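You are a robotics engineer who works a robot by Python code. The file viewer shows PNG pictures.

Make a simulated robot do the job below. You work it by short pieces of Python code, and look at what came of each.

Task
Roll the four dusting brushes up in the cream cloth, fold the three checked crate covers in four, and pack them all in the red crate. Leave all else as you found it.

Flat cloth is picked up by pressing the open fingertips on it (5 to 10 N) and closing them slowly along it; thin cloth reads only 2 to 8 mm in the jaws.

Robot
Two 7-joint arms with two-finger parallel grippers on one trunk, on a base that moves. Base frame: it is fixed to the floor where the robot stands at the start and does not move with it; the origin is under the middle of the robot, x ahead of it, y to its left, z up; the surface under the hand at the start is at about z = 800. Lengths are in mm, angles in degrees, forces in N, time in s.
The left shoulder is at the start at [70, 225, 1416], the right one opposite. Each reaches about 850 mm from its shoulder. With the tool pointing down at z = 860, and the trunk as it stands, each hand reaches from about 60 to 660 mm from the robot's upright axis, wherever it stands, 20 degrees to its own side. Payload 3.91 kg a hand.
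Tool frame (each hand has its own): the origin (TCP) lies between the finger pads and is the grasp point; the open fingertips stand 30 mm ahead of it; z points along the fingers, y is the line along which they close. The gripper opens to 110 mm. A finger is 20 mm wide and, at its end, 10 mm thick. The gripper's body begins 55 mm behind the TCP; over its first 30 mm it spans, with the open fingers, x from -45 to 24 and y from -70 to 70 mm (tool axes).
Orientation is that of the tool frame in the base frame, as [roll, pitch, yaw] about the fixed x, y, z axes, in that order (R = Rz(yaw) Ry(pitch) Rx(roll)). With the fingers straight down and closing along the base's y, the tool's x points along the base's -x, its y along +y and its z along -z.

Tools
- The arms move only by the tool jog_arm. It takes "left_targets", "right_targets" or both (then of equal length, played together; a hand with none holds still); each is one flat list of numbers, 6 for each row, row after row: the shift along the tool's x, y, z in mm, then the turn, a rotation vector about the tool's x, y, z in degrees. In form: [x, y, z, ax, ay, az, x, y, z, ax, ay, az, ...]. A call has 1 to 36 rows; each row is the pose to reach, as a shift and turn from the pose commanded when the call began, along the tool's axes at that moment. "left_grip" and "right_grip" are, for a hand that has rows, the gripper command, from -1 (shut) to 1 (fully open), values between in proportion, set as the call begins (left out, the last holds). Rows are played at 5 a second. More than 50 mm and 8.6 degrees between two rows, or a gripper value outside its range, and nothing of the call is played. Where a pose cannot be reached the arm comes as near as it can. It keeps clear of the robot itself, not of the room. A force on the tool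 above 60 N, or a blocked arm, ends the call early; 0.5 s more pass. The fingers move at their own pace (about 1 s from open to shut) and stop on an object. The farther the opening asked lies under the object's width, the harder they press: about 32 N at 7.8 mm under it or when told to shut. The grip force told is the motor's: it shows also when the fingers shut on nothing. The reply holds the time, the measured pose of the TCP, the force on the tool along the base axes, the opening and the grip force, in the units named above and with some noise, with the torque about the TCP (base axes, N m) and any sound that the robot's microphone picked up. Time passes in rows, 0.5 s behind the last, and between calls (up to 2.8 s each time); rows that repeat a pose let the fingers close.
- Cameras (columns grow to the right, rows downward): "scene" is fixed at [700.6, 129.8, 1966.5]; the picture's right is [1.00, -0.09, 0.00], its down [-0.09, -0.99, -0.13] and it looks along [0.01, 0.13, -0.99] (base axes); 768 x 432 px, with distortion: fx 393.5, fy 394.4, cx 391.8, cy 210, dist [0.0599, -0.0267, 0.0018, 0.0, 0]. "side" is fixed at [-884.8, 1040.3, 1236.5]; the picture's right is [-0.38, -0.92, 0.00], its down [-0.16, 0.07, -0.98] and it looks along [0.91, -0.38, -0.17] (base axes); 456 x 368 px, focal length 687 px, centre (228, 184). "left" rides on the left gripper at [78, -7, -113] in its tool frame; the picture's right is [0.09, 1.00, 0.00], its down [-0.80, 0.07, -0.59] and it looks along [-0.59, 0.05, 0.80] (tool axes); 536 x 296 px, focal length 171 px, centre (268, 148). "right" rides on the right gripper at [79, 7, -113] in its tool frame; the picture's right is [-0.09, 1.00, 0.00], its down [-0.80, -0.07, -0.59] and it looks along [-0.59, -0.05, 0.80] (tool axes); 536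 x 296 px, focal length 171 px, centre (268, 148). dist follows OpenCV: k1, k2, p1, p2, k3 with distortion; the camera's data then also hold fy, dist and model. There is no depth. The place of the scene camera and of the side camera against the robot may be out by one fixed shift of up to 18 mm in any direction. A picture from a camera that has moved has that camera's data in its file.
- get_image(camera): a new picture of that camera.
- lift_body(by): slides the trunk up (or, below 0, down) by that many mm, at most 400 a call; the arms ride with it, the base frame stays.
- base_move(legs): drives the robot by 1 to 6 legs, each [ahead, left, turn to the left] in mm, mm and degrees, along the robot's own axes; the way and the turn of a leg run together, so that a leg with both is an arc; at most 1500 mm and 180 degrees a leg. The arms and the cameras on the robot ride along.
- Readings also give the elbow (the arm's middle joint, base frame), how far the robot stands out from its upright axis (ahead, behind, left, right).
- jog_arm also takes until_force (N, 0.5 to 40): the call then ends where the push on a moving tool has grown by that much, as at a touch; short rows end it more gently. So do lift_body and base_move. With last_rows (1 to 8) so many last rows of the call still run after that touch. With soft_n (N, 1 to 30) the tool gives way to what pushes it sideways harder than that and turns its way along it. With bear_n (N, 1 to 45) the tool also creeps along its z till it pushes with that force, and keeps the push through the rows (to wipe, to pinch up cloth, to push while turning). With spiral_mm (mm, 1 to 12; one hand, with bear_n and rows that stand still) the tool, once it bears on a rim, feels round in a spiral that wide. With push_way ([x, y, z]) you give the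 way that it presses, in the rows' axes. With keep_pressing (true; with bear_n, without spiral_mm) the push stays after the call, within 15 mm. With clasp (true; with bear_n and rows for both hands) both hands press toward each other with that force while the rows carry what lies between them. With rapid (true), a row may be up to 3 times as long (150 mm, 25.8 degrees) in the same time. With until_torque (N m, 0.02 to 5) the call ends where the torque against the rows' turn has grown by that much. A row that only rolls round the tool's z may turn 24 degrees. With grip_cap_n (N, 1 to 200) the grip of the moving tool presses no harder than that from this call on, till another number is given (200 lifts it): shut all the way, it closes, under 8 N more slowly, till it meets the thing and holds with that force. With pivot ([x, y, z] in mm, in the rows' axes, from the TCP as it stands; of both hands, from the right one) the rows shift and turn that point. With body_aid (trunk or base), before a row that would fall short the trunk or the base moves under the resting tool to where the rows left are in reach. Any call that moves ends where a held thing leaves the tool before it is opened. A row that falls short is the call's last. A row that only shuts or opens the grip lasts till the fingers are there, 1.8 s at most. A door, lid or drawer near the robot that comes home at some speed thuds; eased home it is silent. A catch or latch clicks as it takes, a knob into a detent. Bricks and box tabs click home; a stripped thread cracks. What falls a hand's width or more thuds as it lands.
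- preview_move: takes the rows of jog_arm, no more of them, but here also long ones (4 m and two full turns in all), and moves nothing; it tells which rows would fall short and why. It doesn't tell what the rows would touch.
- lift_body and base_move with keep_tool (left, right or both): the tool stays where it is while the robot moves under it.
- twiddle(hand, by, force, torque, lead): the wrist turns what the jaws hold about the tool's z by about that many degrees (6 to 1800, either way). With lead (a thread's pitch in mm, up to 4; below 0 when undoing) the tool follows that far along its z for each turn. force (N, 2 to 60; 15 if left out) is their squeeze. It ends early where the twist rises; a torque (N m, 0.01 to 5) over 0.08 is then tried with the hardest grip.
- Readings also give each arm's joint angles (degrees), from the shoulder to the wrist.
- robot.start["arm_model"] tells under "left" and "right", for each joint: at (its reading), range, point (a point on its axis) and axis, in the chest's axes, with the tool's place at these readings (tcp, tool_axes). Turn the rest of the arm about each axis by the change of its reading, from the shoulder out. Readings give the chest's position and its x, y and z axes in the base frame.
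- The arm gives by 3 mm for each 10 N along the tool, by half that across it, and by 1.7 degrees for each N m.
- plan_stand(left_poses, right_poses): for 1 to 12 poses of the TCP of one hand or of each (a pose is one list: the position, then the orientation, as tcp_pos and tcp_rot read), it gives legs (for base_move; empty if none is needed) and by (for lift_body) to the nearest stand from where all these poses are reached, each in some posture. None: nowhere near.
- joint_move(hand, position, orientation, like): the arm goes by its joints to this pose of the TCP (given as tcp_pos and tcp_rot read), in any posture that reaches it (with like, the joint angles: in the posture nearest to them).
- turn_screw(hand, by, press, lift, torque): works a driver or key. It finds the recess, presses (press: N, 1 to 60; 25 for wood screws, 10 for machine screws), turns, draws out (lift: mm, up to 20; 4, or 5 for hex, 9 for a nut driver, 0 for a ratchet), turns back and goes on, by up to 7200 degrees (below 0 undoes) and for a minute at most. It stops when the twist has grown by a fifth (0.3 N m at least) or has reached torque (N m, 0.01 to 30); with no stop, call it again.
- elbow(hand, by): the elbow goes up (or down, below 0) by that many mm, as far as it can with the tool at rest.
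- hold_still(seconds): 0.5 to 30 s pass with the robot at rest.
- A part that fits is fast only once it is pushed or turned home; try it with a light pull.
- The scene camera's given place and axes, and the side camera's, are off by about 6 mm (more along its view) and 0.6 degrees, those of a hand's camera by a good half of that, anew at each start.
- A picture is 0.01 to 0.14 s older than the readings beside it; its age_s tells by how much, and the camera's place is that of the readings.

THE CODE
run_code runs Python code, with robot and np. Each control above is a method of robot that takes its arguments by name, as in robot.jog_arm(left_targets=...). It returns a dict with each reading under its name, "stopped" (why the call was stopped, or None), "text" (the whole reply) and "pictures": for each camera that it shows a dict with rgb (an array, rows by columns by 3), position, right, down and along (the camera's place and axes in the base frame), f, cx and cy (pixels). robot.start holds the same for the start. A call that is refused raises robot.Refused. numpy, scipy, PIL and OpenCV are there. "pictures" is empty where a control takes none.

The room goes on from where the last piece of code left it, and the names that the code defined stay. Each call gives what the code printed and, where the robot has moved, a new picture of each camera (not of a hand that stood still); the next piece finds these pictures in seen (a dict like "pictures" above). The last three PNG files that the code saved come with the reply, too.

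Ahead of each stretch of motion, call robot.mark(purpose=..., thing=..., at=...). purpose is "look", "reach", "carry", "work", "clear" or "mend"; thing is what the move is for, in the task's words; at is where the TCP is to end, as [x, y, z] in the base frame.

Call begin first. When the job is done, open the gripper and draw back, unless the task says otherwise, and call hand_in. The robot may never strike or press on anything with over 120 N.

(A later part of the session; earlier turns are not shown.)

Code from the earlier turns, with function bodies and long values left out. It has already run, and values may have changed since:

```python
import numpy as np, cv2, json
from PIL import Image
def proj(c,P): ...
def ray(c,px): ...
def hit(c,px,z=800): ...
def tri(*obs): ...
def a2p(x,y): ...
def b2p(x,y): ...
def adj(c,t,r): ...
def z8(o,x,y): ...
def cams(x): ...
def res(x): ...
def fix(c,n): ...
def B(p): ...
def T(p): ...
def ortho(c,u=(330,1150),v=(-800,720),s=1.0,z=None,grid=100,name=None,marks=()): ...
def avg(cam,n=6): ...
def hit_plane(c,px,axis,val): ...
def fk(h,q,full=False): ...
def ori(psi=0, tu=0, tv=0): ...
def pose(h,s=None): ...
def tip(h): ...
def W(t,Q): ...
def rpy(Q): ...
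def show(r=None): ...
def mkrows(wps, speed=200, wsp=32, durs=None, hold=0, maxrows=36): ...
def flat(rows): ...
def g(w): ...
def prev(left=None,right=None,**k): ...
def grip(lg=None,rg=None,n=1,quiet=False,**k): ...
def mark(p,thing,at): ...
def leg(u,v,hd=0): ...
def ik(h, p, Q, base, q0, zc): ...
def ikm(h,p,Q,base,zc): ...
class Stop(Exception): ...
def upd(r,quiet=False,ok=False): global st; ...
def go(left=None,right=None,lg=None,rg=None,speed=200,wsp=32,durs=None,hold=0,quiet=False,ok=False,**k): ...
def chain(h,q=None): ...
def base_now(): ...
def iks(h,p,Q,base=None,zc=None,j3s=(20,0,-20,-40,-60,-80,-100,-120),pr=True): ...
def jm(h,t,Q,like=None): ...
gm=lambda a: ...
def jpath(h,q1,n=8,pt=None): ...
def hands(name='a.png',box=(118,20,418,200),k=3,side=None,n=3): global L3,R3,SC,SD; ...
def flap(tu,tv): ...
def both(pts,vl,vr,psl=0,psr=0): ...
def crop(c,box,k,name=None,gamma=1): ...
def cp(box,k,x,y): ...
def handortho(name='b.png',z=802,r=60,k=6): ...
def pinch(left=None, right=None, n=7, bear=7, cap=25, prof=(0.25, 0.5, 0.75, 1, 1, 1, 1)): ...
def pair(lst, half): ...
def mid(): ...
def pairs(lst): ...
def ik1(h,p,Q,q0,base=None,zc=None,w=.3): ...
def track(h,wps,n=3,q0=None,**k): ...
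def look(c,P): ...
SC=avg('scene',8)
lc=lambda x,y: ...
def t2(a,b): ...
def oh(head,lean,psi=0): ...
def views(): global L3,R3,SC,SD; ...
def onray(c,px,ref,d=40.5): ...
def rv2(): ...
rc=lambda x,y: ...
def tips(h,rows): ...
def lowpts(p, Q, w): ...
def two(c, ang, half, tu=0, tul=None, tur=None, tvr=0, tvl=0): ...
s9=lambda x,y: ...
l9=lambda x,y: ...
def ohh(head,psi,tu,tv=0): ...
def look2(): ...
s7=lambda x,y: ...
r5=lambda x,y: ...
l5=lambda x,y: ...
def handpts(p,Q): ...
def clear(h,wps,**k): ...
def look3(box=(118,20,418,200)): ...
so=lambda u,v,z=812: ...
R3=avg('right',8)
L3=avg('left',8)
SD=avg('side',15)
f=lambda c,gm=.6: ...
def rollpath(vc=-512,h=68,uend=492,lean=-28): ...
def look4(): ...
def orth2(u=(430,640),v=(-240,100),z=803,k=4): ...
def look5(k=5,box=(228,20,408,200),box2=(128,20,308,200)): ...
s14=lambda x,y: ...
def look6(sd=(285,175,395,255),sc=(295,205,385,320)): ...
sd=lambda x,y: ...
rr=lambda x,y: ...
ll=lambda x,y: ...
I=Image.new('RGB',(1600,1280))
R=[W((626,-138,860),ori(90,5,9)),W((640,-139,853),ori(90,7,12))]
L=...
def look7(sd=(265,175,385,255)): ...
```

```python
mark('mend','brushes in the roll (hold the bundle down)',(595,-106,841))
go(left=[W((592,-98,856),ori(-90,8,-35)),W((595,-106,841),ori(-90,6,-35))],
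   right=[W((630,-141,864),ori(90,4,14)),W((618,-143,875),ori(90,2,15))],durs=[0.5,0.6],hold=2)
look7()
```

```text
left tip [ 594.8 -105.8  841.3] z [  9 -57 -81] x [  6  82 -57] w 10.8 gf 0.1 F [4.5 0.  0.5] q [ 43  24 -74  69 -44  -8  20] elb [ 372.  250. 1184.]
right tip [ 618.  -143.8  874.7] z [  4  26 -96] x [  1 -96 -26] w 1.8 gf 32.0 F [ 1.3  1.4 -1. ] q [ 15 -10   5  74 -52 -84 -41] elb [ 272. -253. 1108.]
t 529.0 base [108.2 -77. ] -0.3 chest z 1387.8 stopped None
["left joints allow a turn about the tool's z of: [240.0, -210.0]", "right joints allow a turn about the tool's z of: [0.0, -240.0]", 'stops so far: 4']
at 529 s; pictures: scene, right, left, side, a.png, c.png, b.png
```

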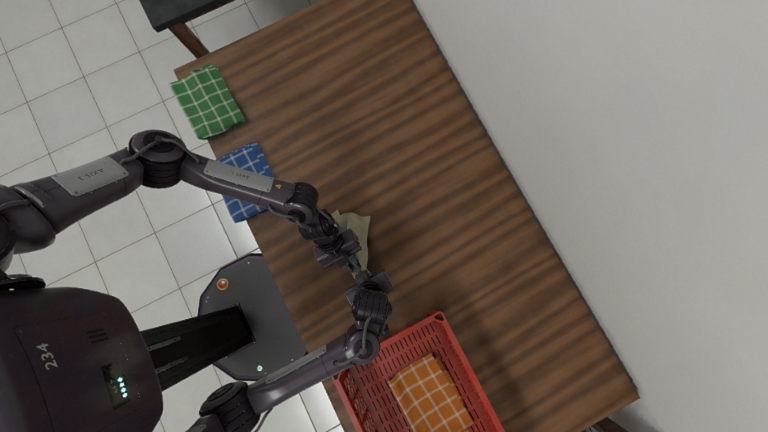

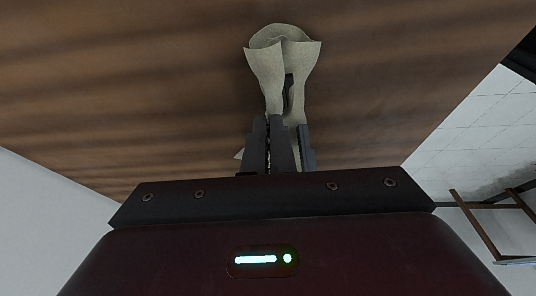

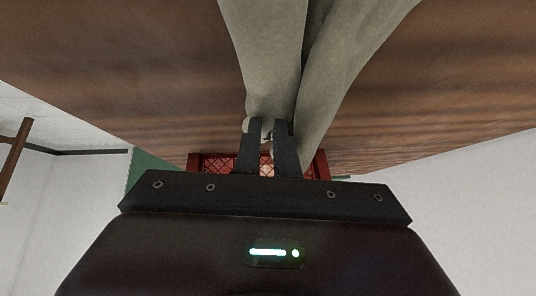

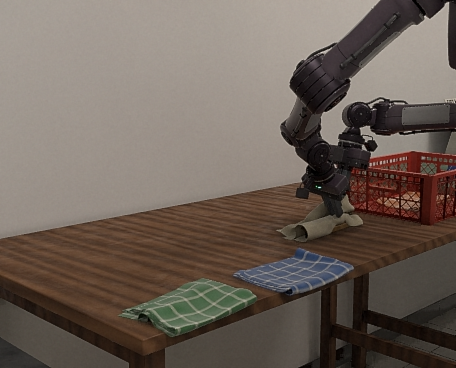

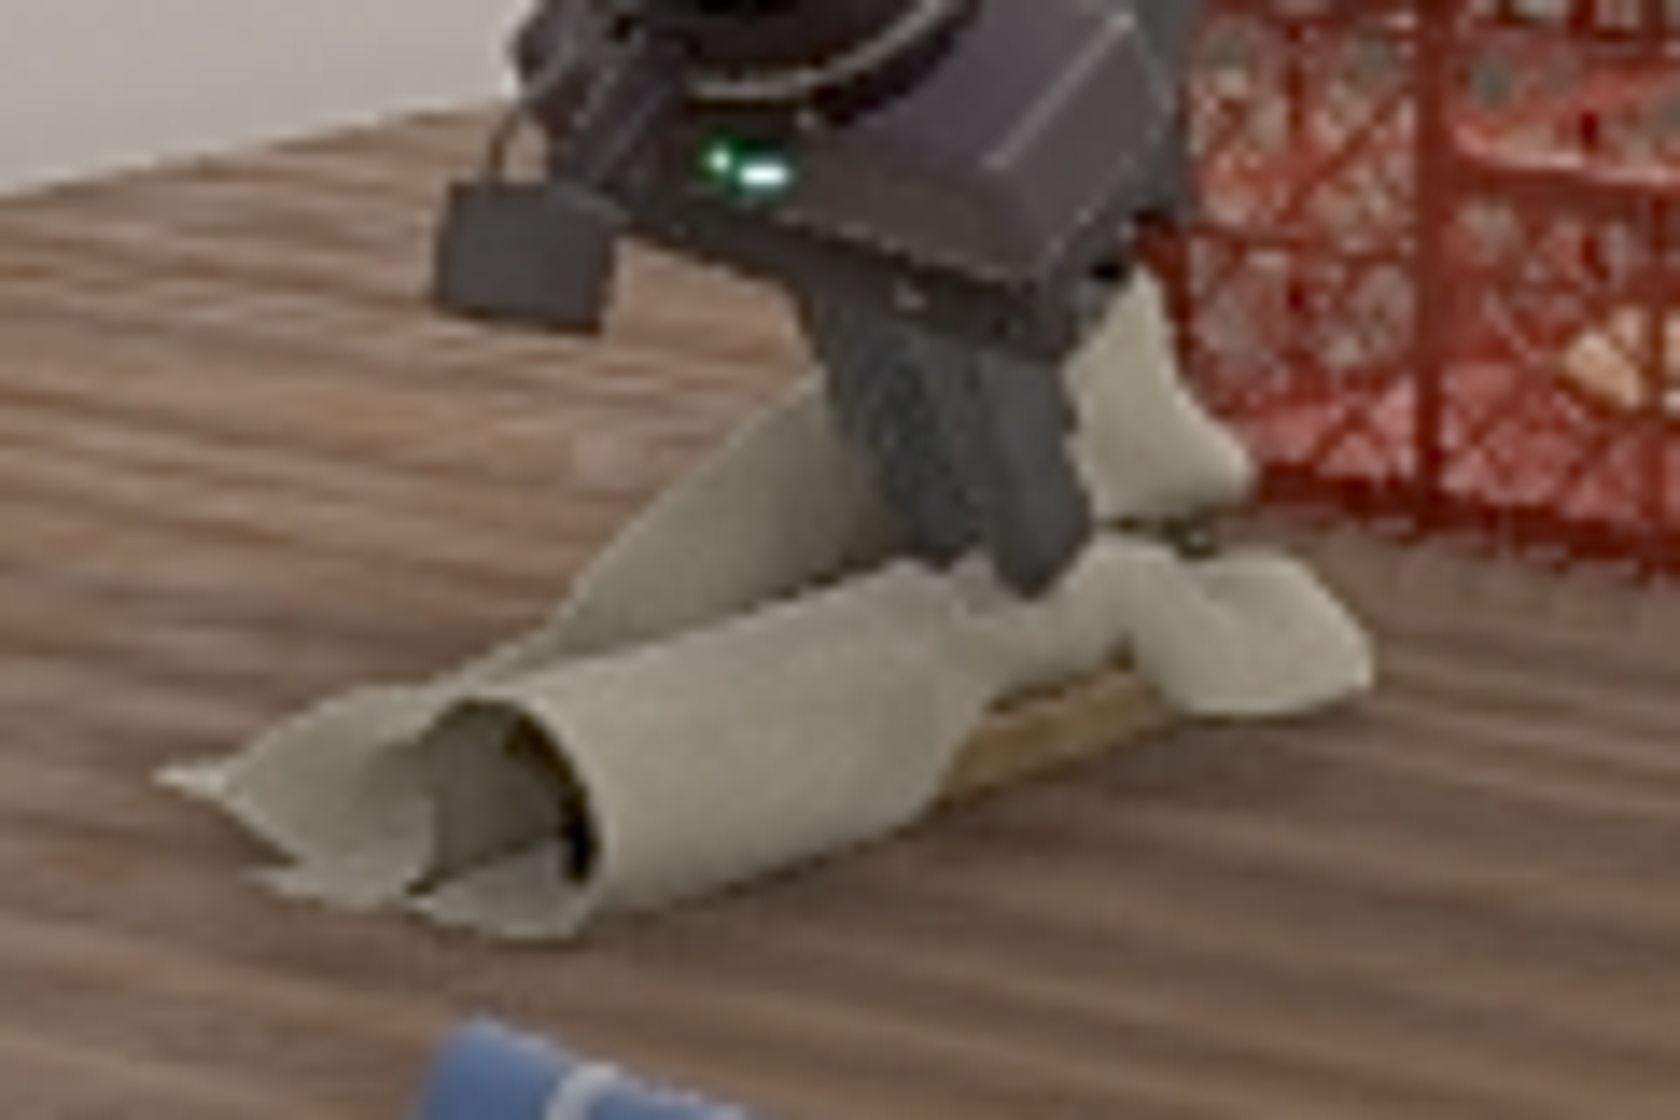

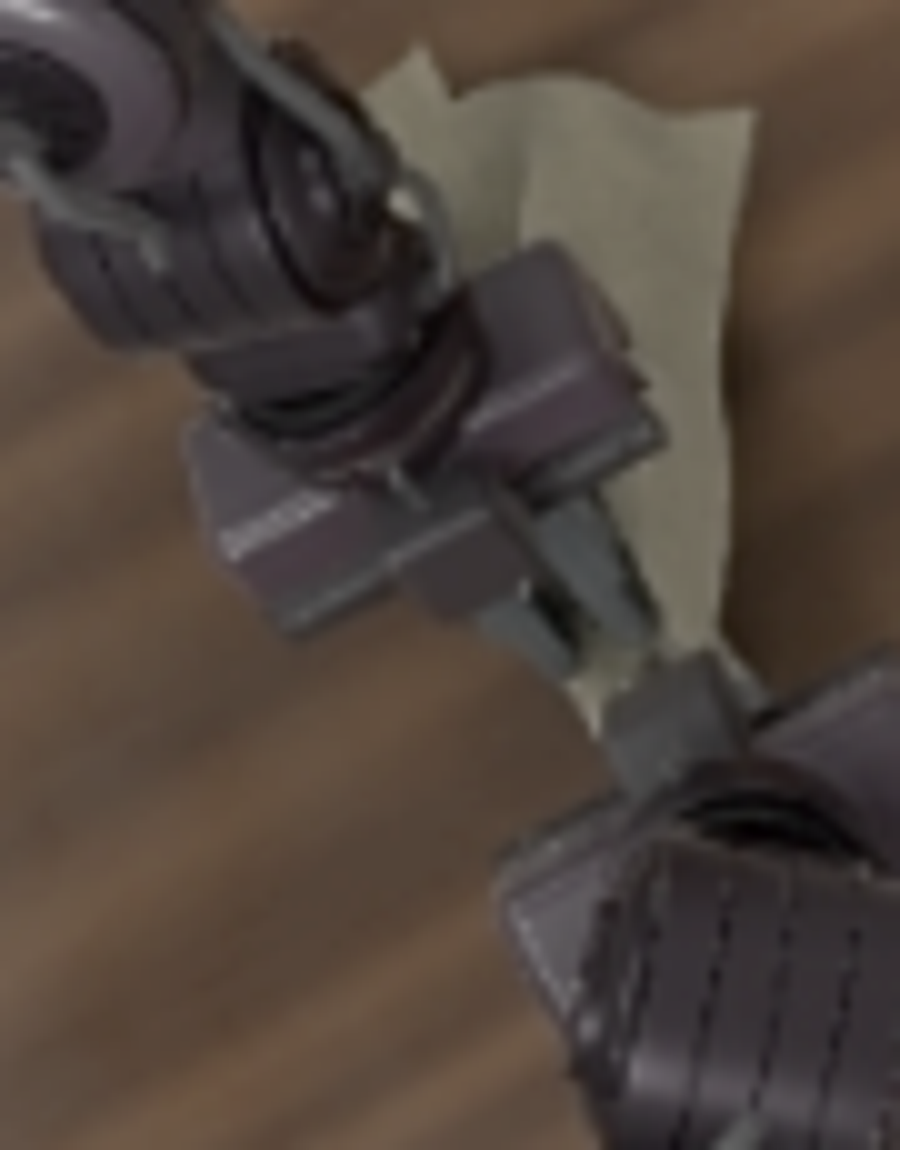

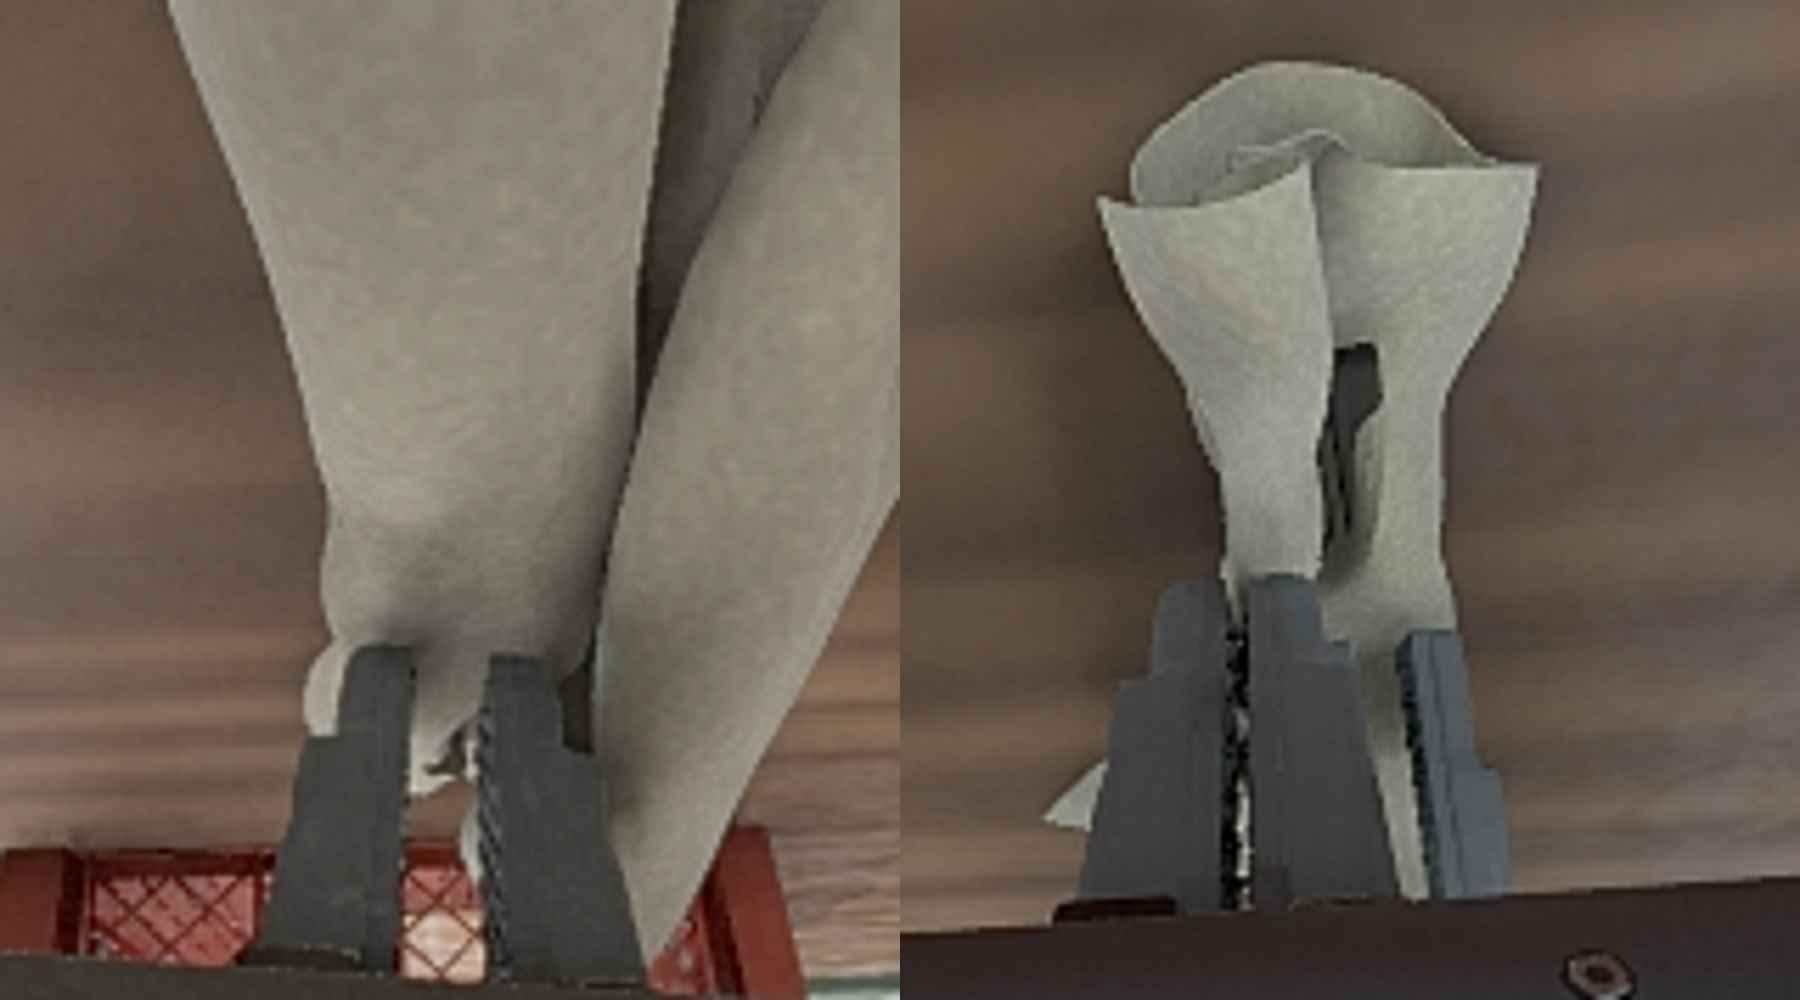

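```python
mark('mend','cream cloth (peel the tail off the brush head)',(614,-150,915))
go(right=[W((614,-150,915),ori(90,9,12))],durs=[1.6],until_force=12)
look7()
```

```text
left tip [ 595.4 -106.1  841.6] z [  9 -57 -81] x [  6  82 -57] w 10.8 gf 0.5 F [3.3 0.1 1.6] q [ 43  23 -74  69 -44  -7  20] elb [ 372.  250. 1184.]
right tip [ 614.6 -149.7  914.1] z [ 15  21 -97] x [  3 -98 -20] w 1.8 gf 32.7 F [ 0.1  1.4 -2.8] q [ 12  -8   1  85 -59 -86 -32] elb [ 254. -257. 1101.]
t 531.5 base [108.1 -77. ] -0.3 chest z 1387.7 stopped None
["right joints allow a turn about the tool's z of: [10.0, -250.0]", 'stops so far: 4']
at 532 s; pictures: scene, right, side, a.png, c.png, b.png
```

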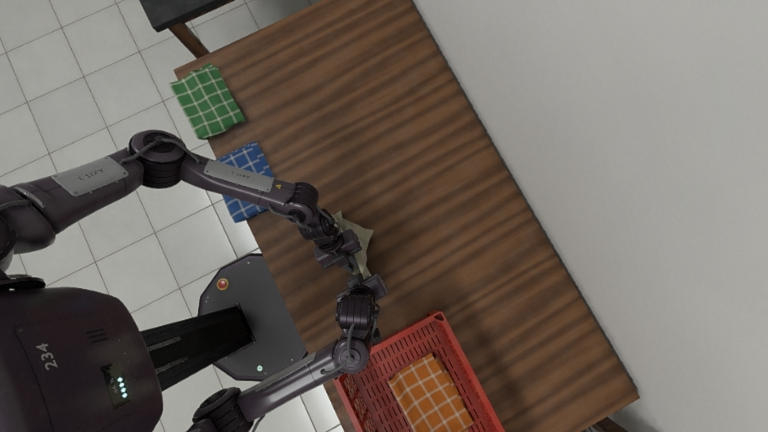

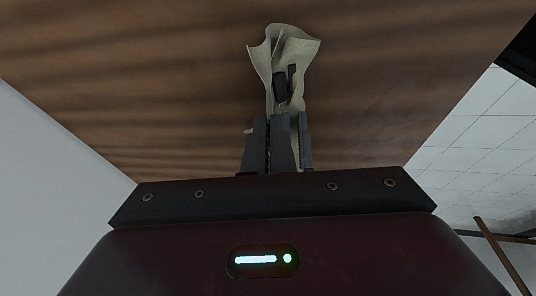

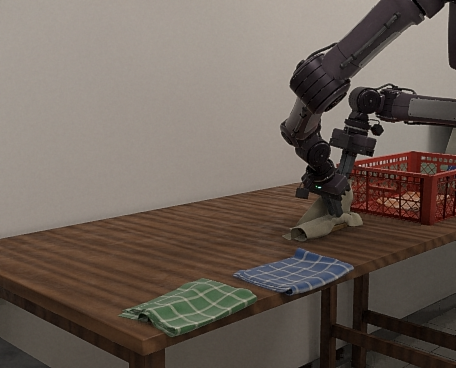

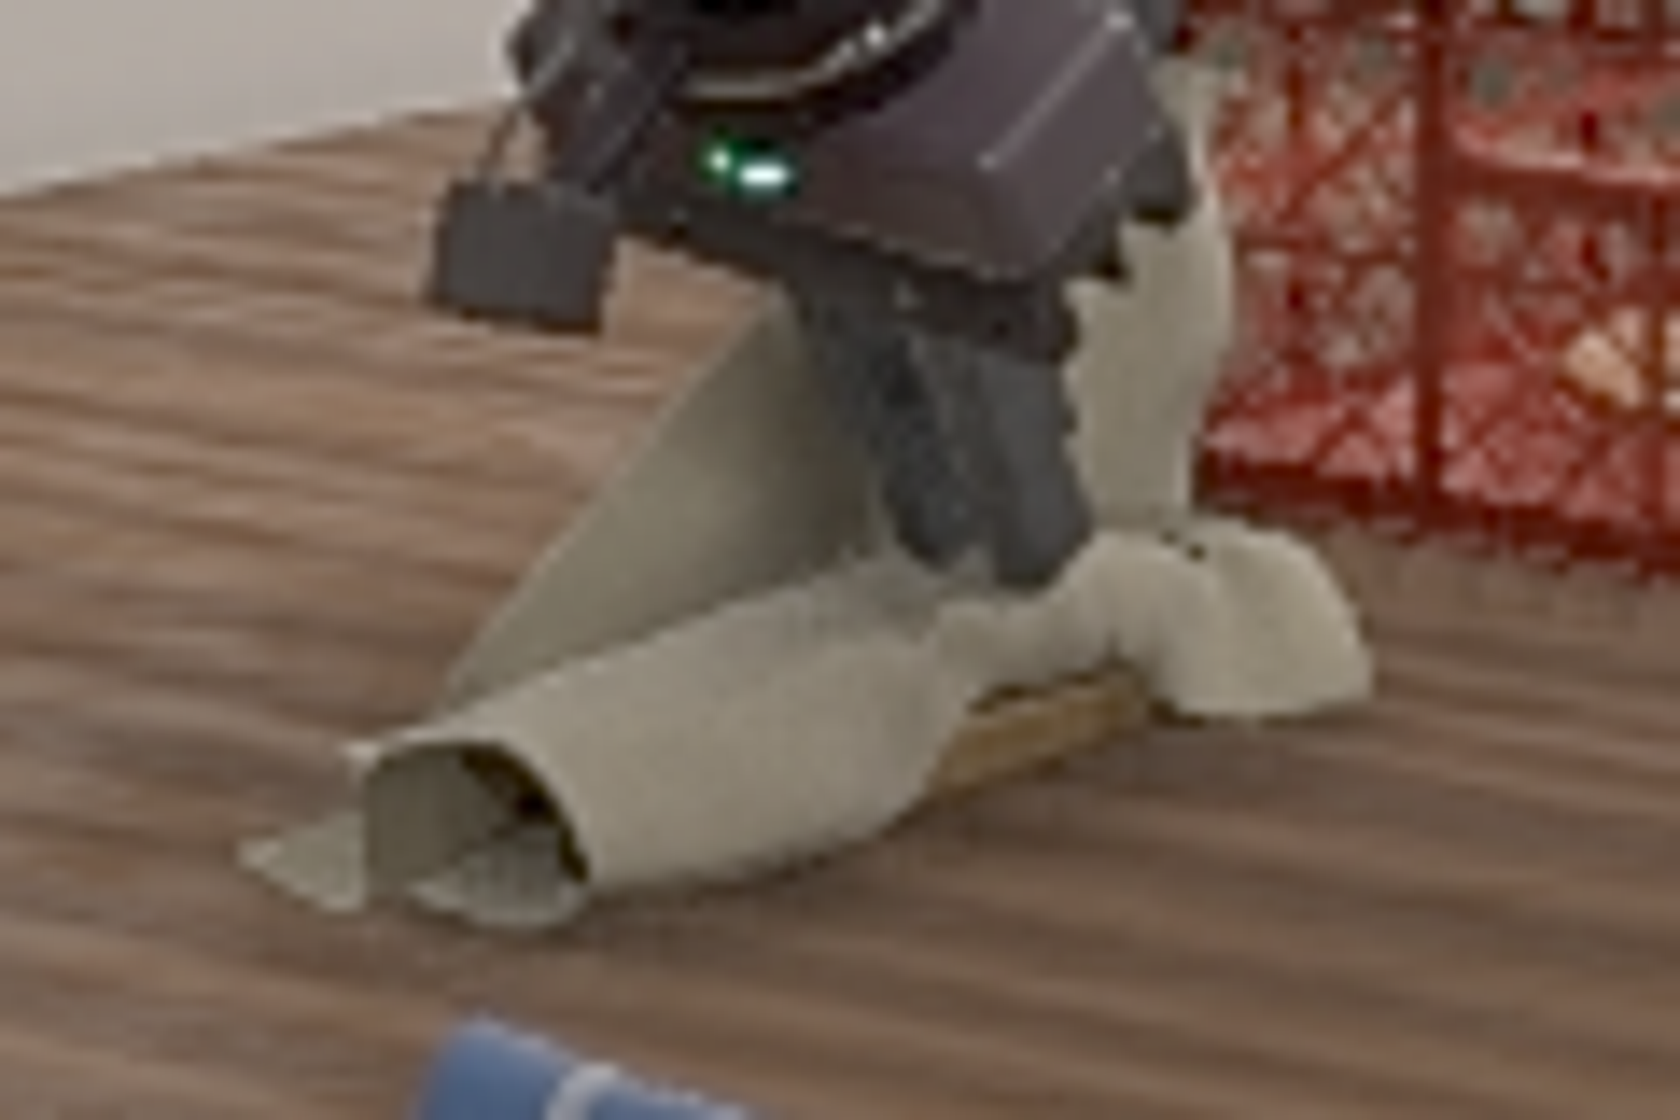

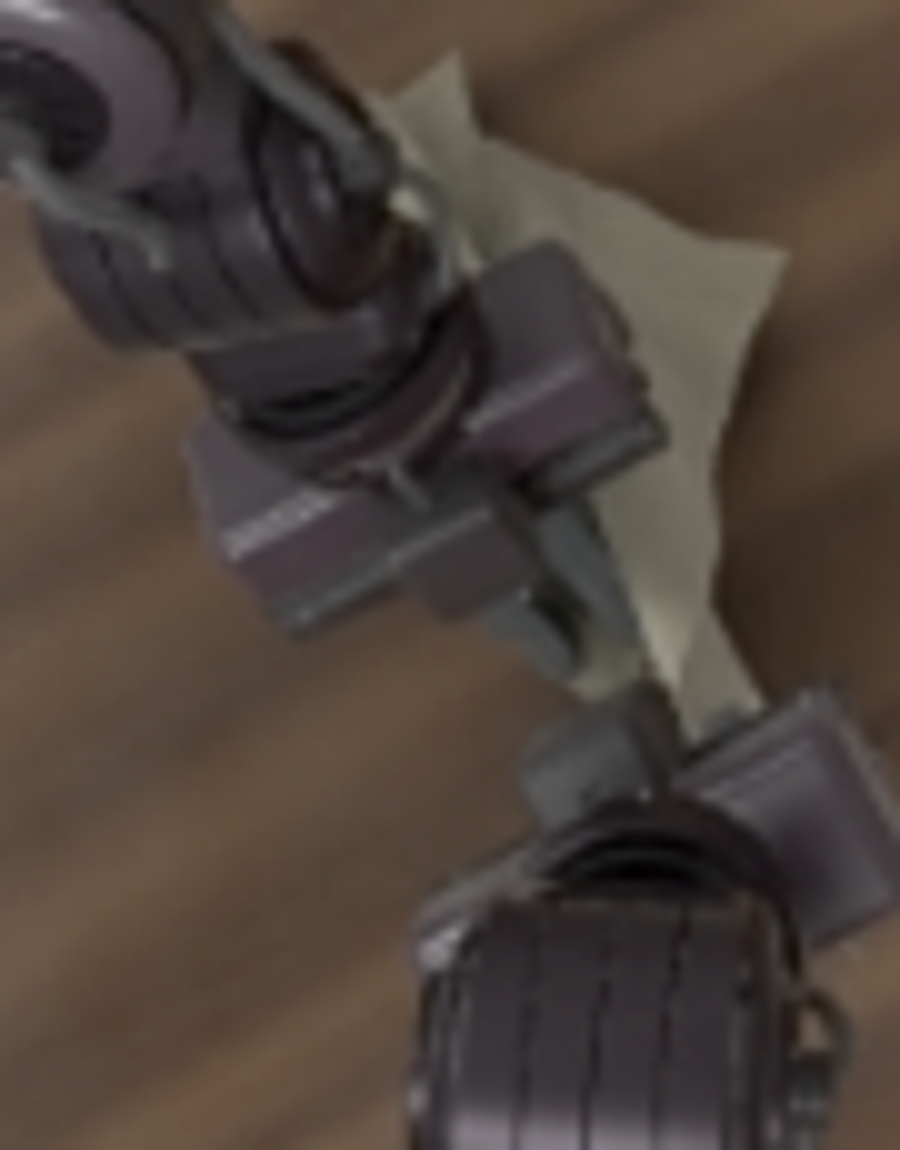

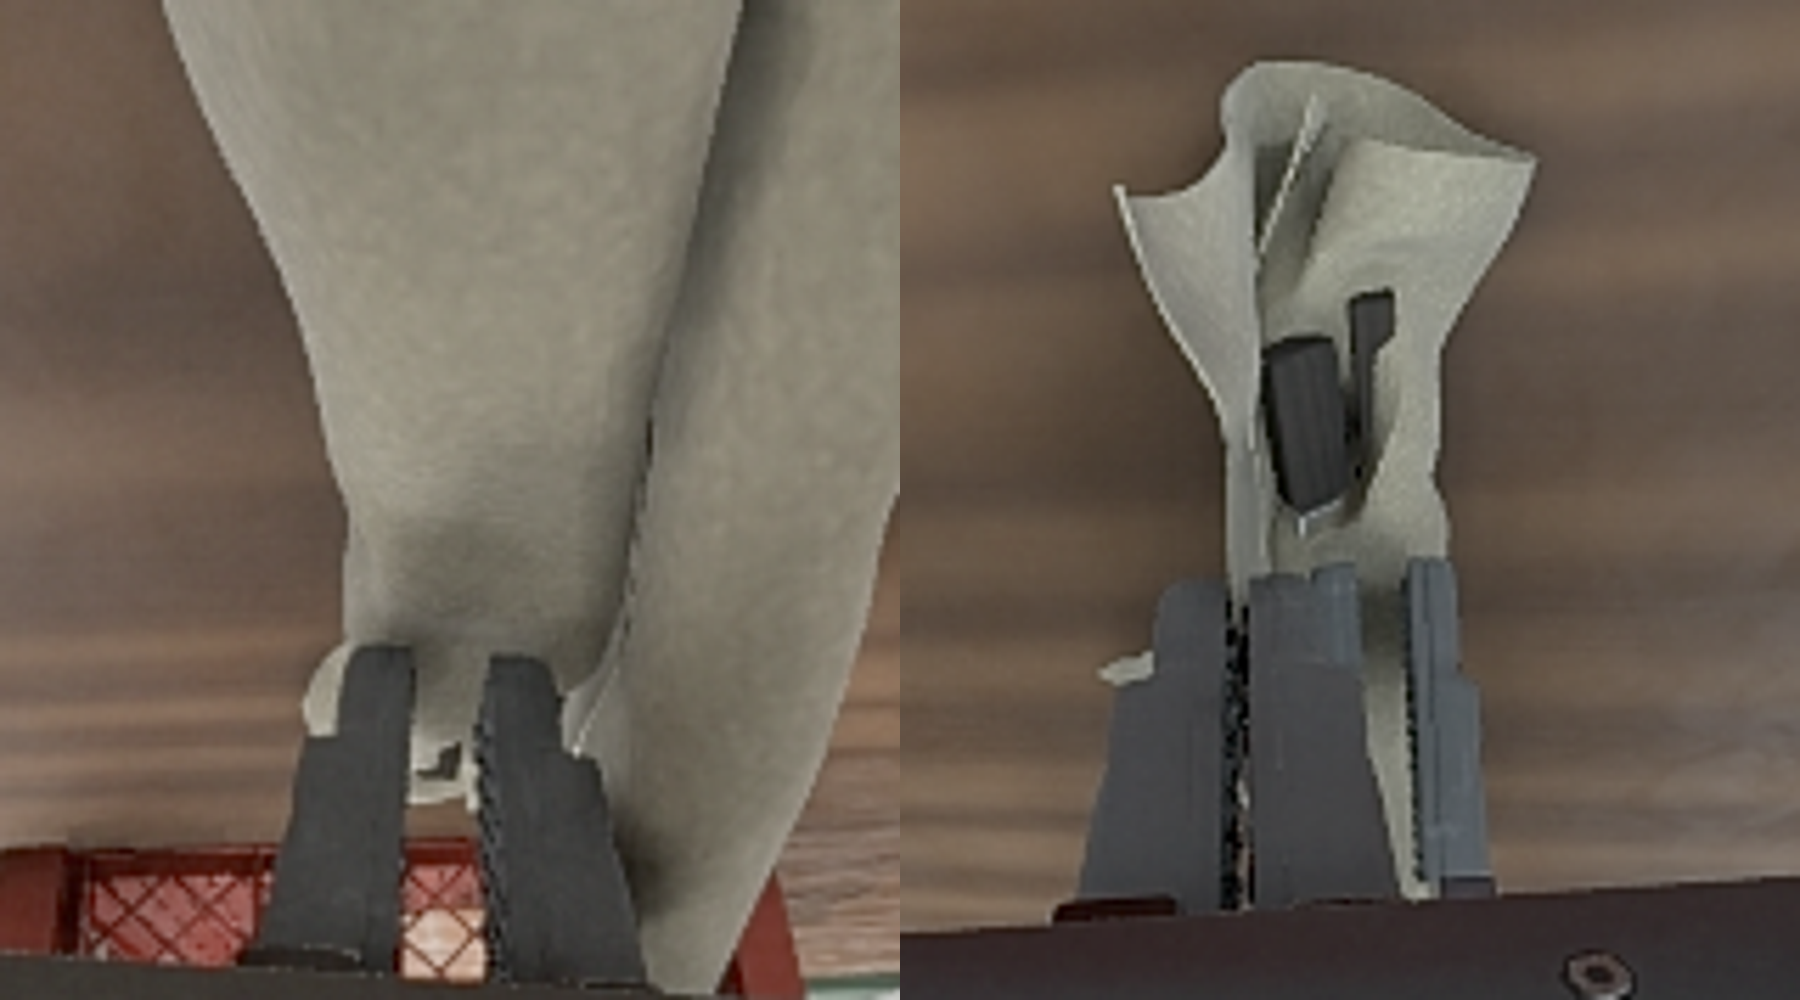

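```python
mark('mend','cream cloth (lay the tail flat)',(708,-140,815))
go(right=[W((655,-146,902),ori(90,15,8)),W((692,-142,862),ori(90,21,4)),W((708,-140,815),ori(90,24,0))],durs=[0.6,0.5,0.6])
look7()
```

```text
left tip [ 595.3 -105.9  841.1] z [  9 -57 -81] x [  6  82 -57] w 10.8 gf 0.1 F [ 4.   0.1 -0.1] q [ 43  23 -74  69 -44  -8  20] elb [ 372.  250. 1183.]
right tip [ 707.6 -140.   815.9] z [ 41   0 -91] x [   1 -100    0] w 1.8 gf 32.3 F [0.  1.7 0.9] q [ 29   8 -45  58 -16 -54 -33] elb [ 332. -330. 1133.]
t 534.2 base [108.2 -77. ] -0.3 chest z 1387.7 stopped None
["right joints allow a turn about the tool's z of: [80.0, -240.0]", 'stops so far: 4']
at 534 s; pictures: scene, right, side, a.png, c.png, b.png
```

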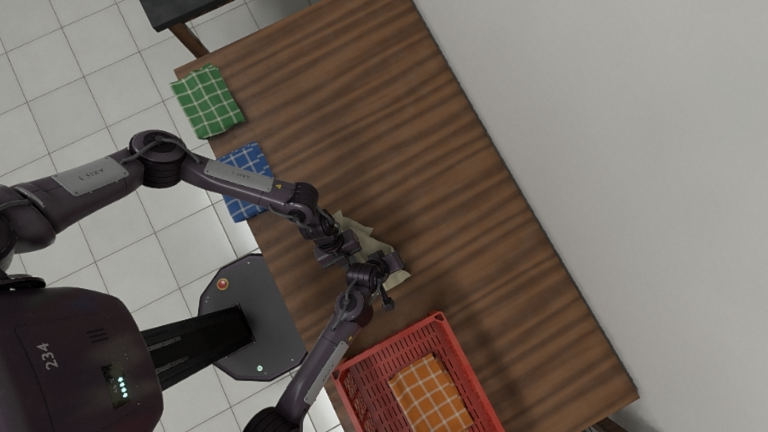

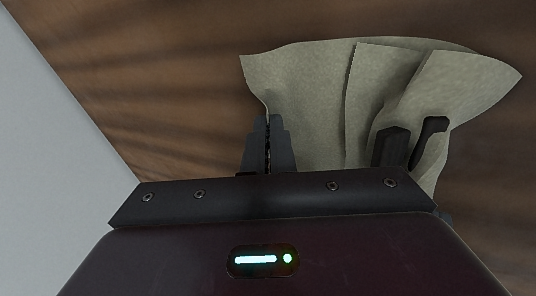

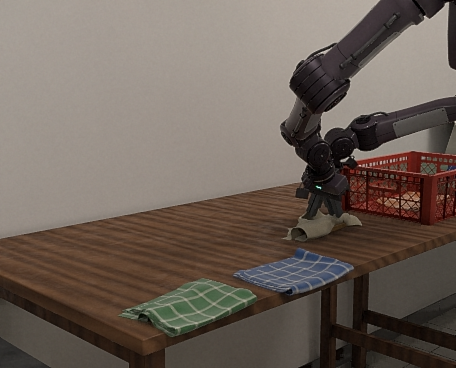

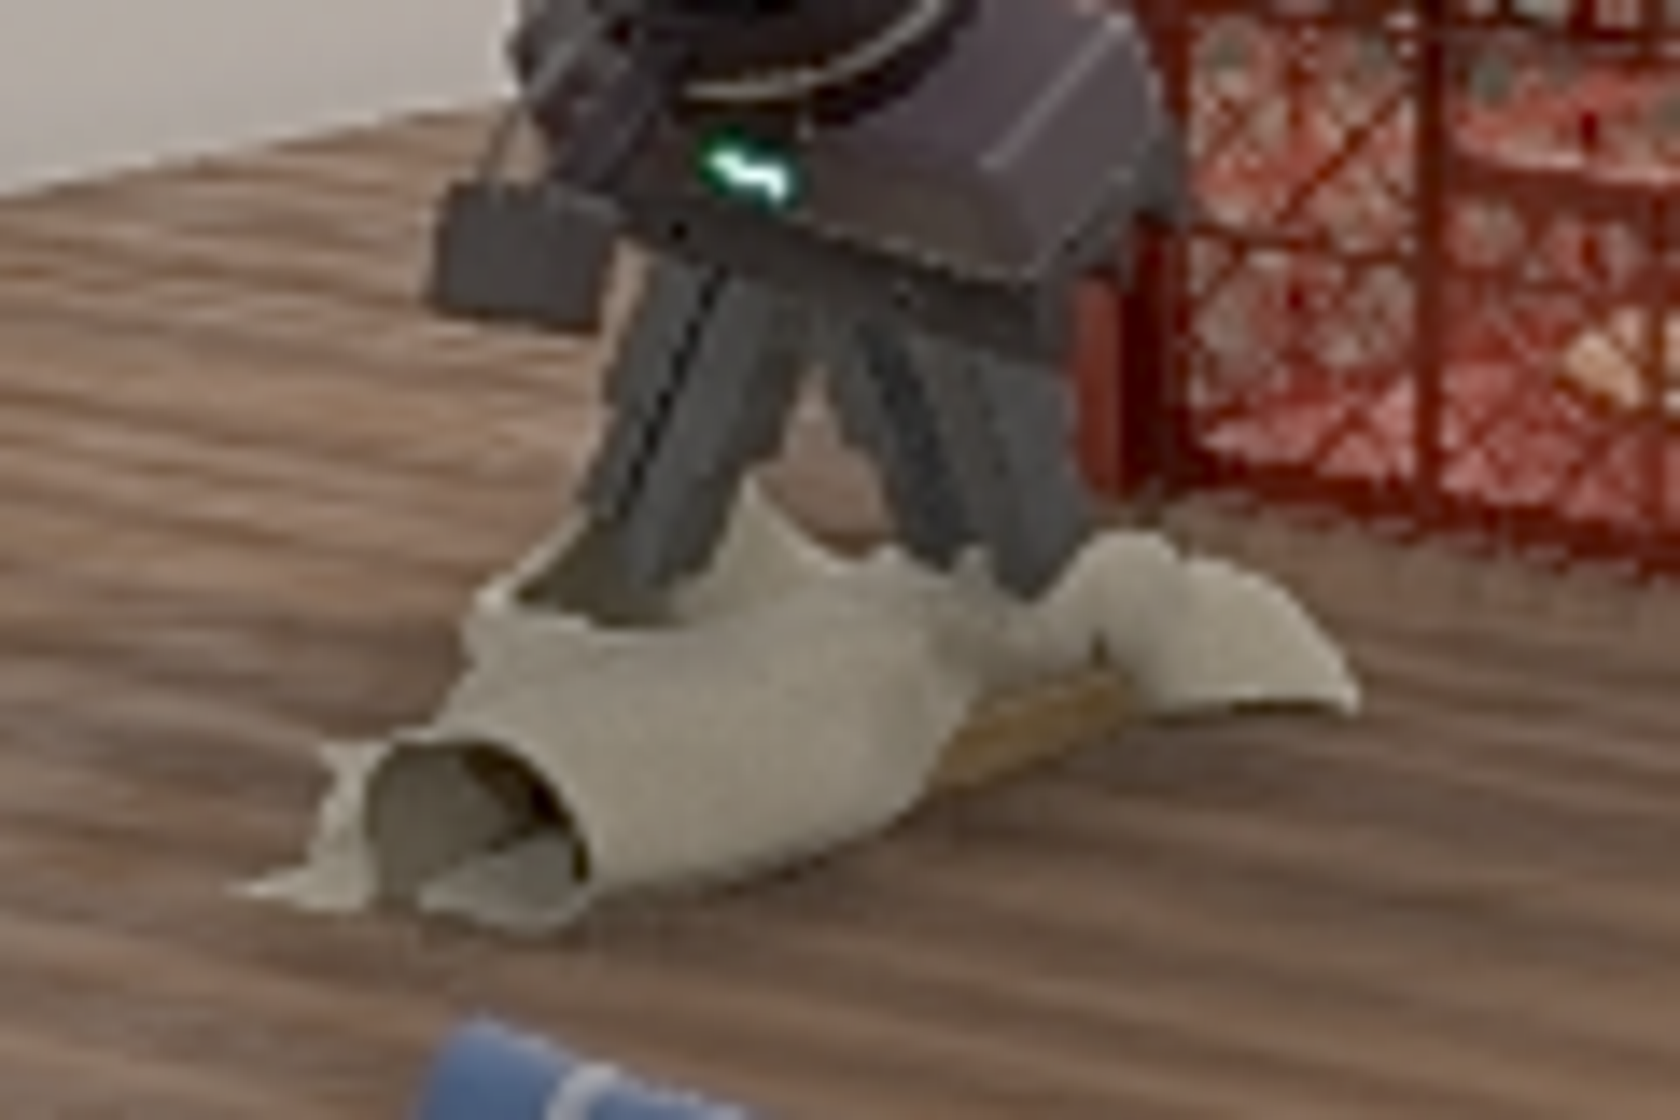

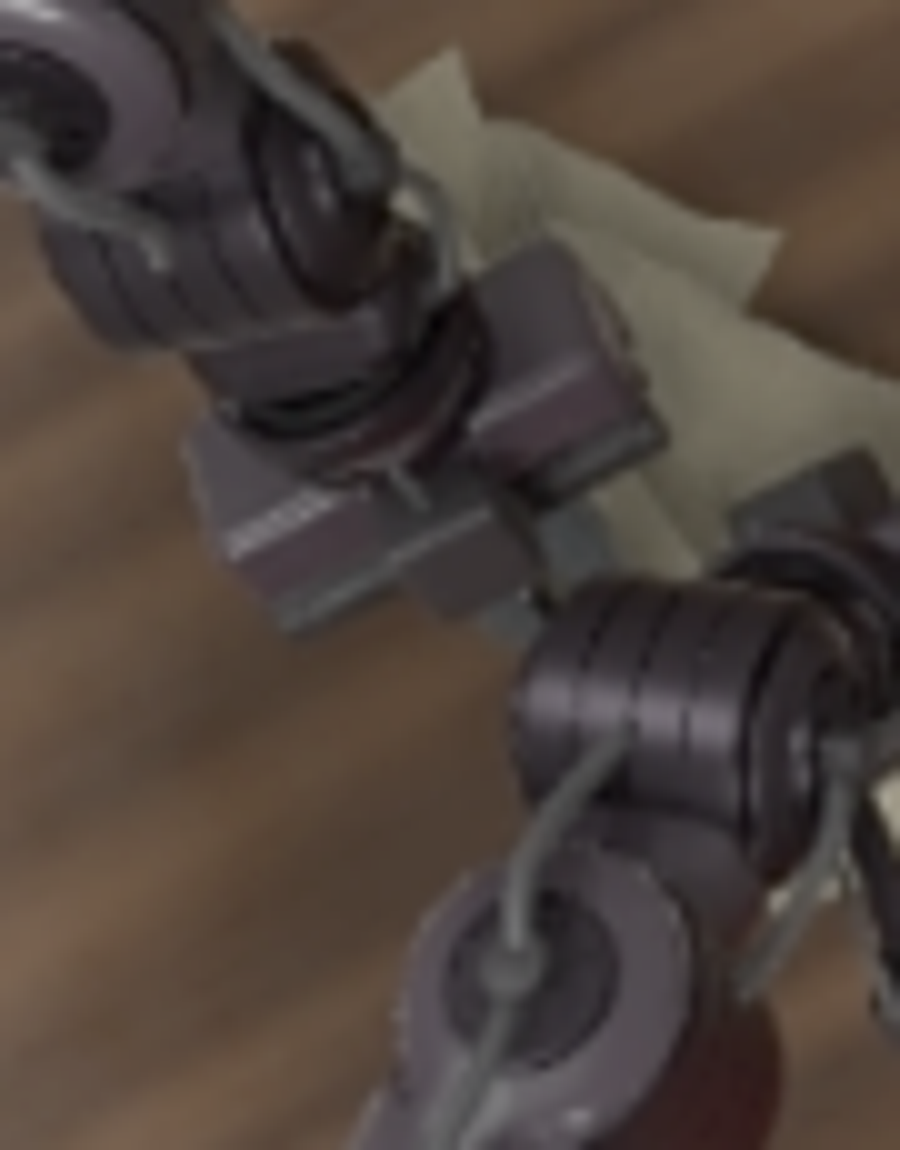

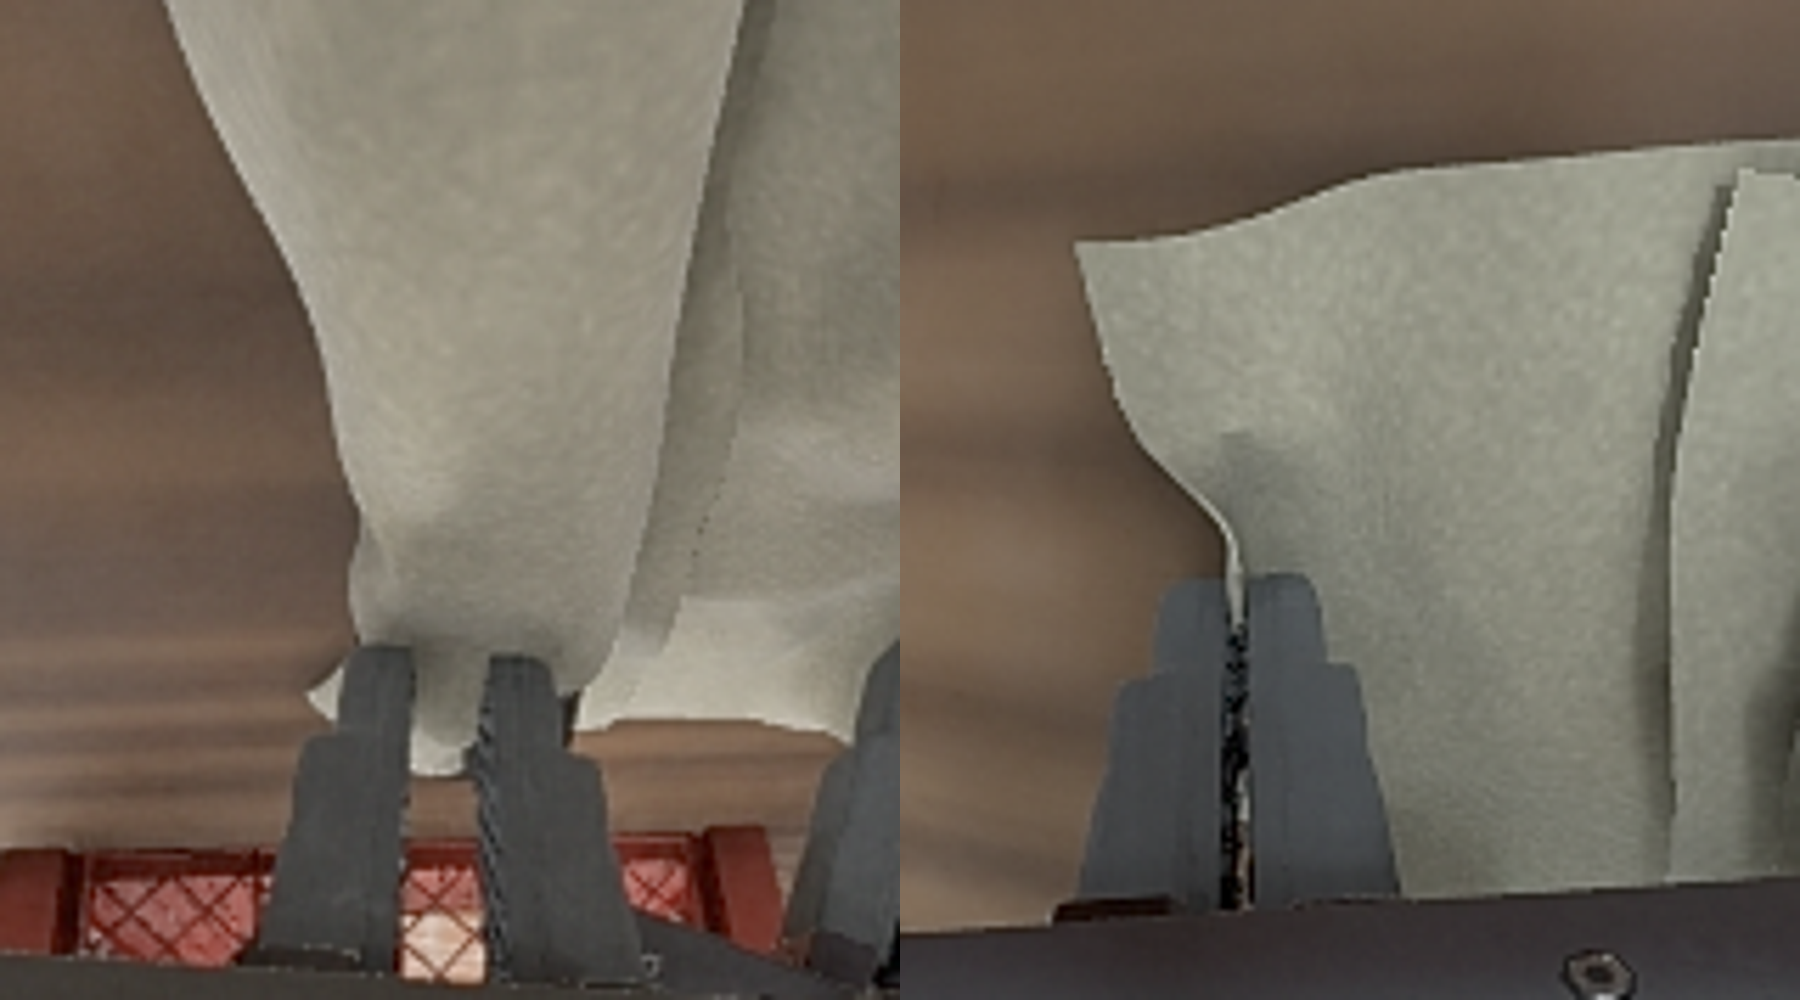

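```python
crop(R3,(230,20,536,230),6,'b.png',gamma=.65)
crop(L3,(150,0,470,170),5,'a.png',gamma=.7)
for nm,px,z in (('hem corner',(357,42),804),('hem',(346,100),806),('hem',(346,165),804),('D end',(395,130),828),('C end',(436,120),832),('tube near corner',(522,76),805),('tail corner',(239,55),815)):
    print(nm,np.round(T(hit(R3,px,z))))
for px in ((319,50),(316,80),(312,105)):
    print('hem L',np.round(T(hit(L3,px,804))))
```

```text
hem corner [ 645. -203.  804.]
hem [ 645. -166.  806.]
hem [ 634. -101.  804.]
D end [ 614. -157.  828.]
C end [ 599. -168.  832.]
tube near corner [ 564. -185.  805.]
tail corner [ 728. -199.  815.]
hem L [633. -56. 804.]
hem L [642. -89. 804.]
hem L [ 652. -131.  804.]
at 534 s; pictures: b.png, a.png
```

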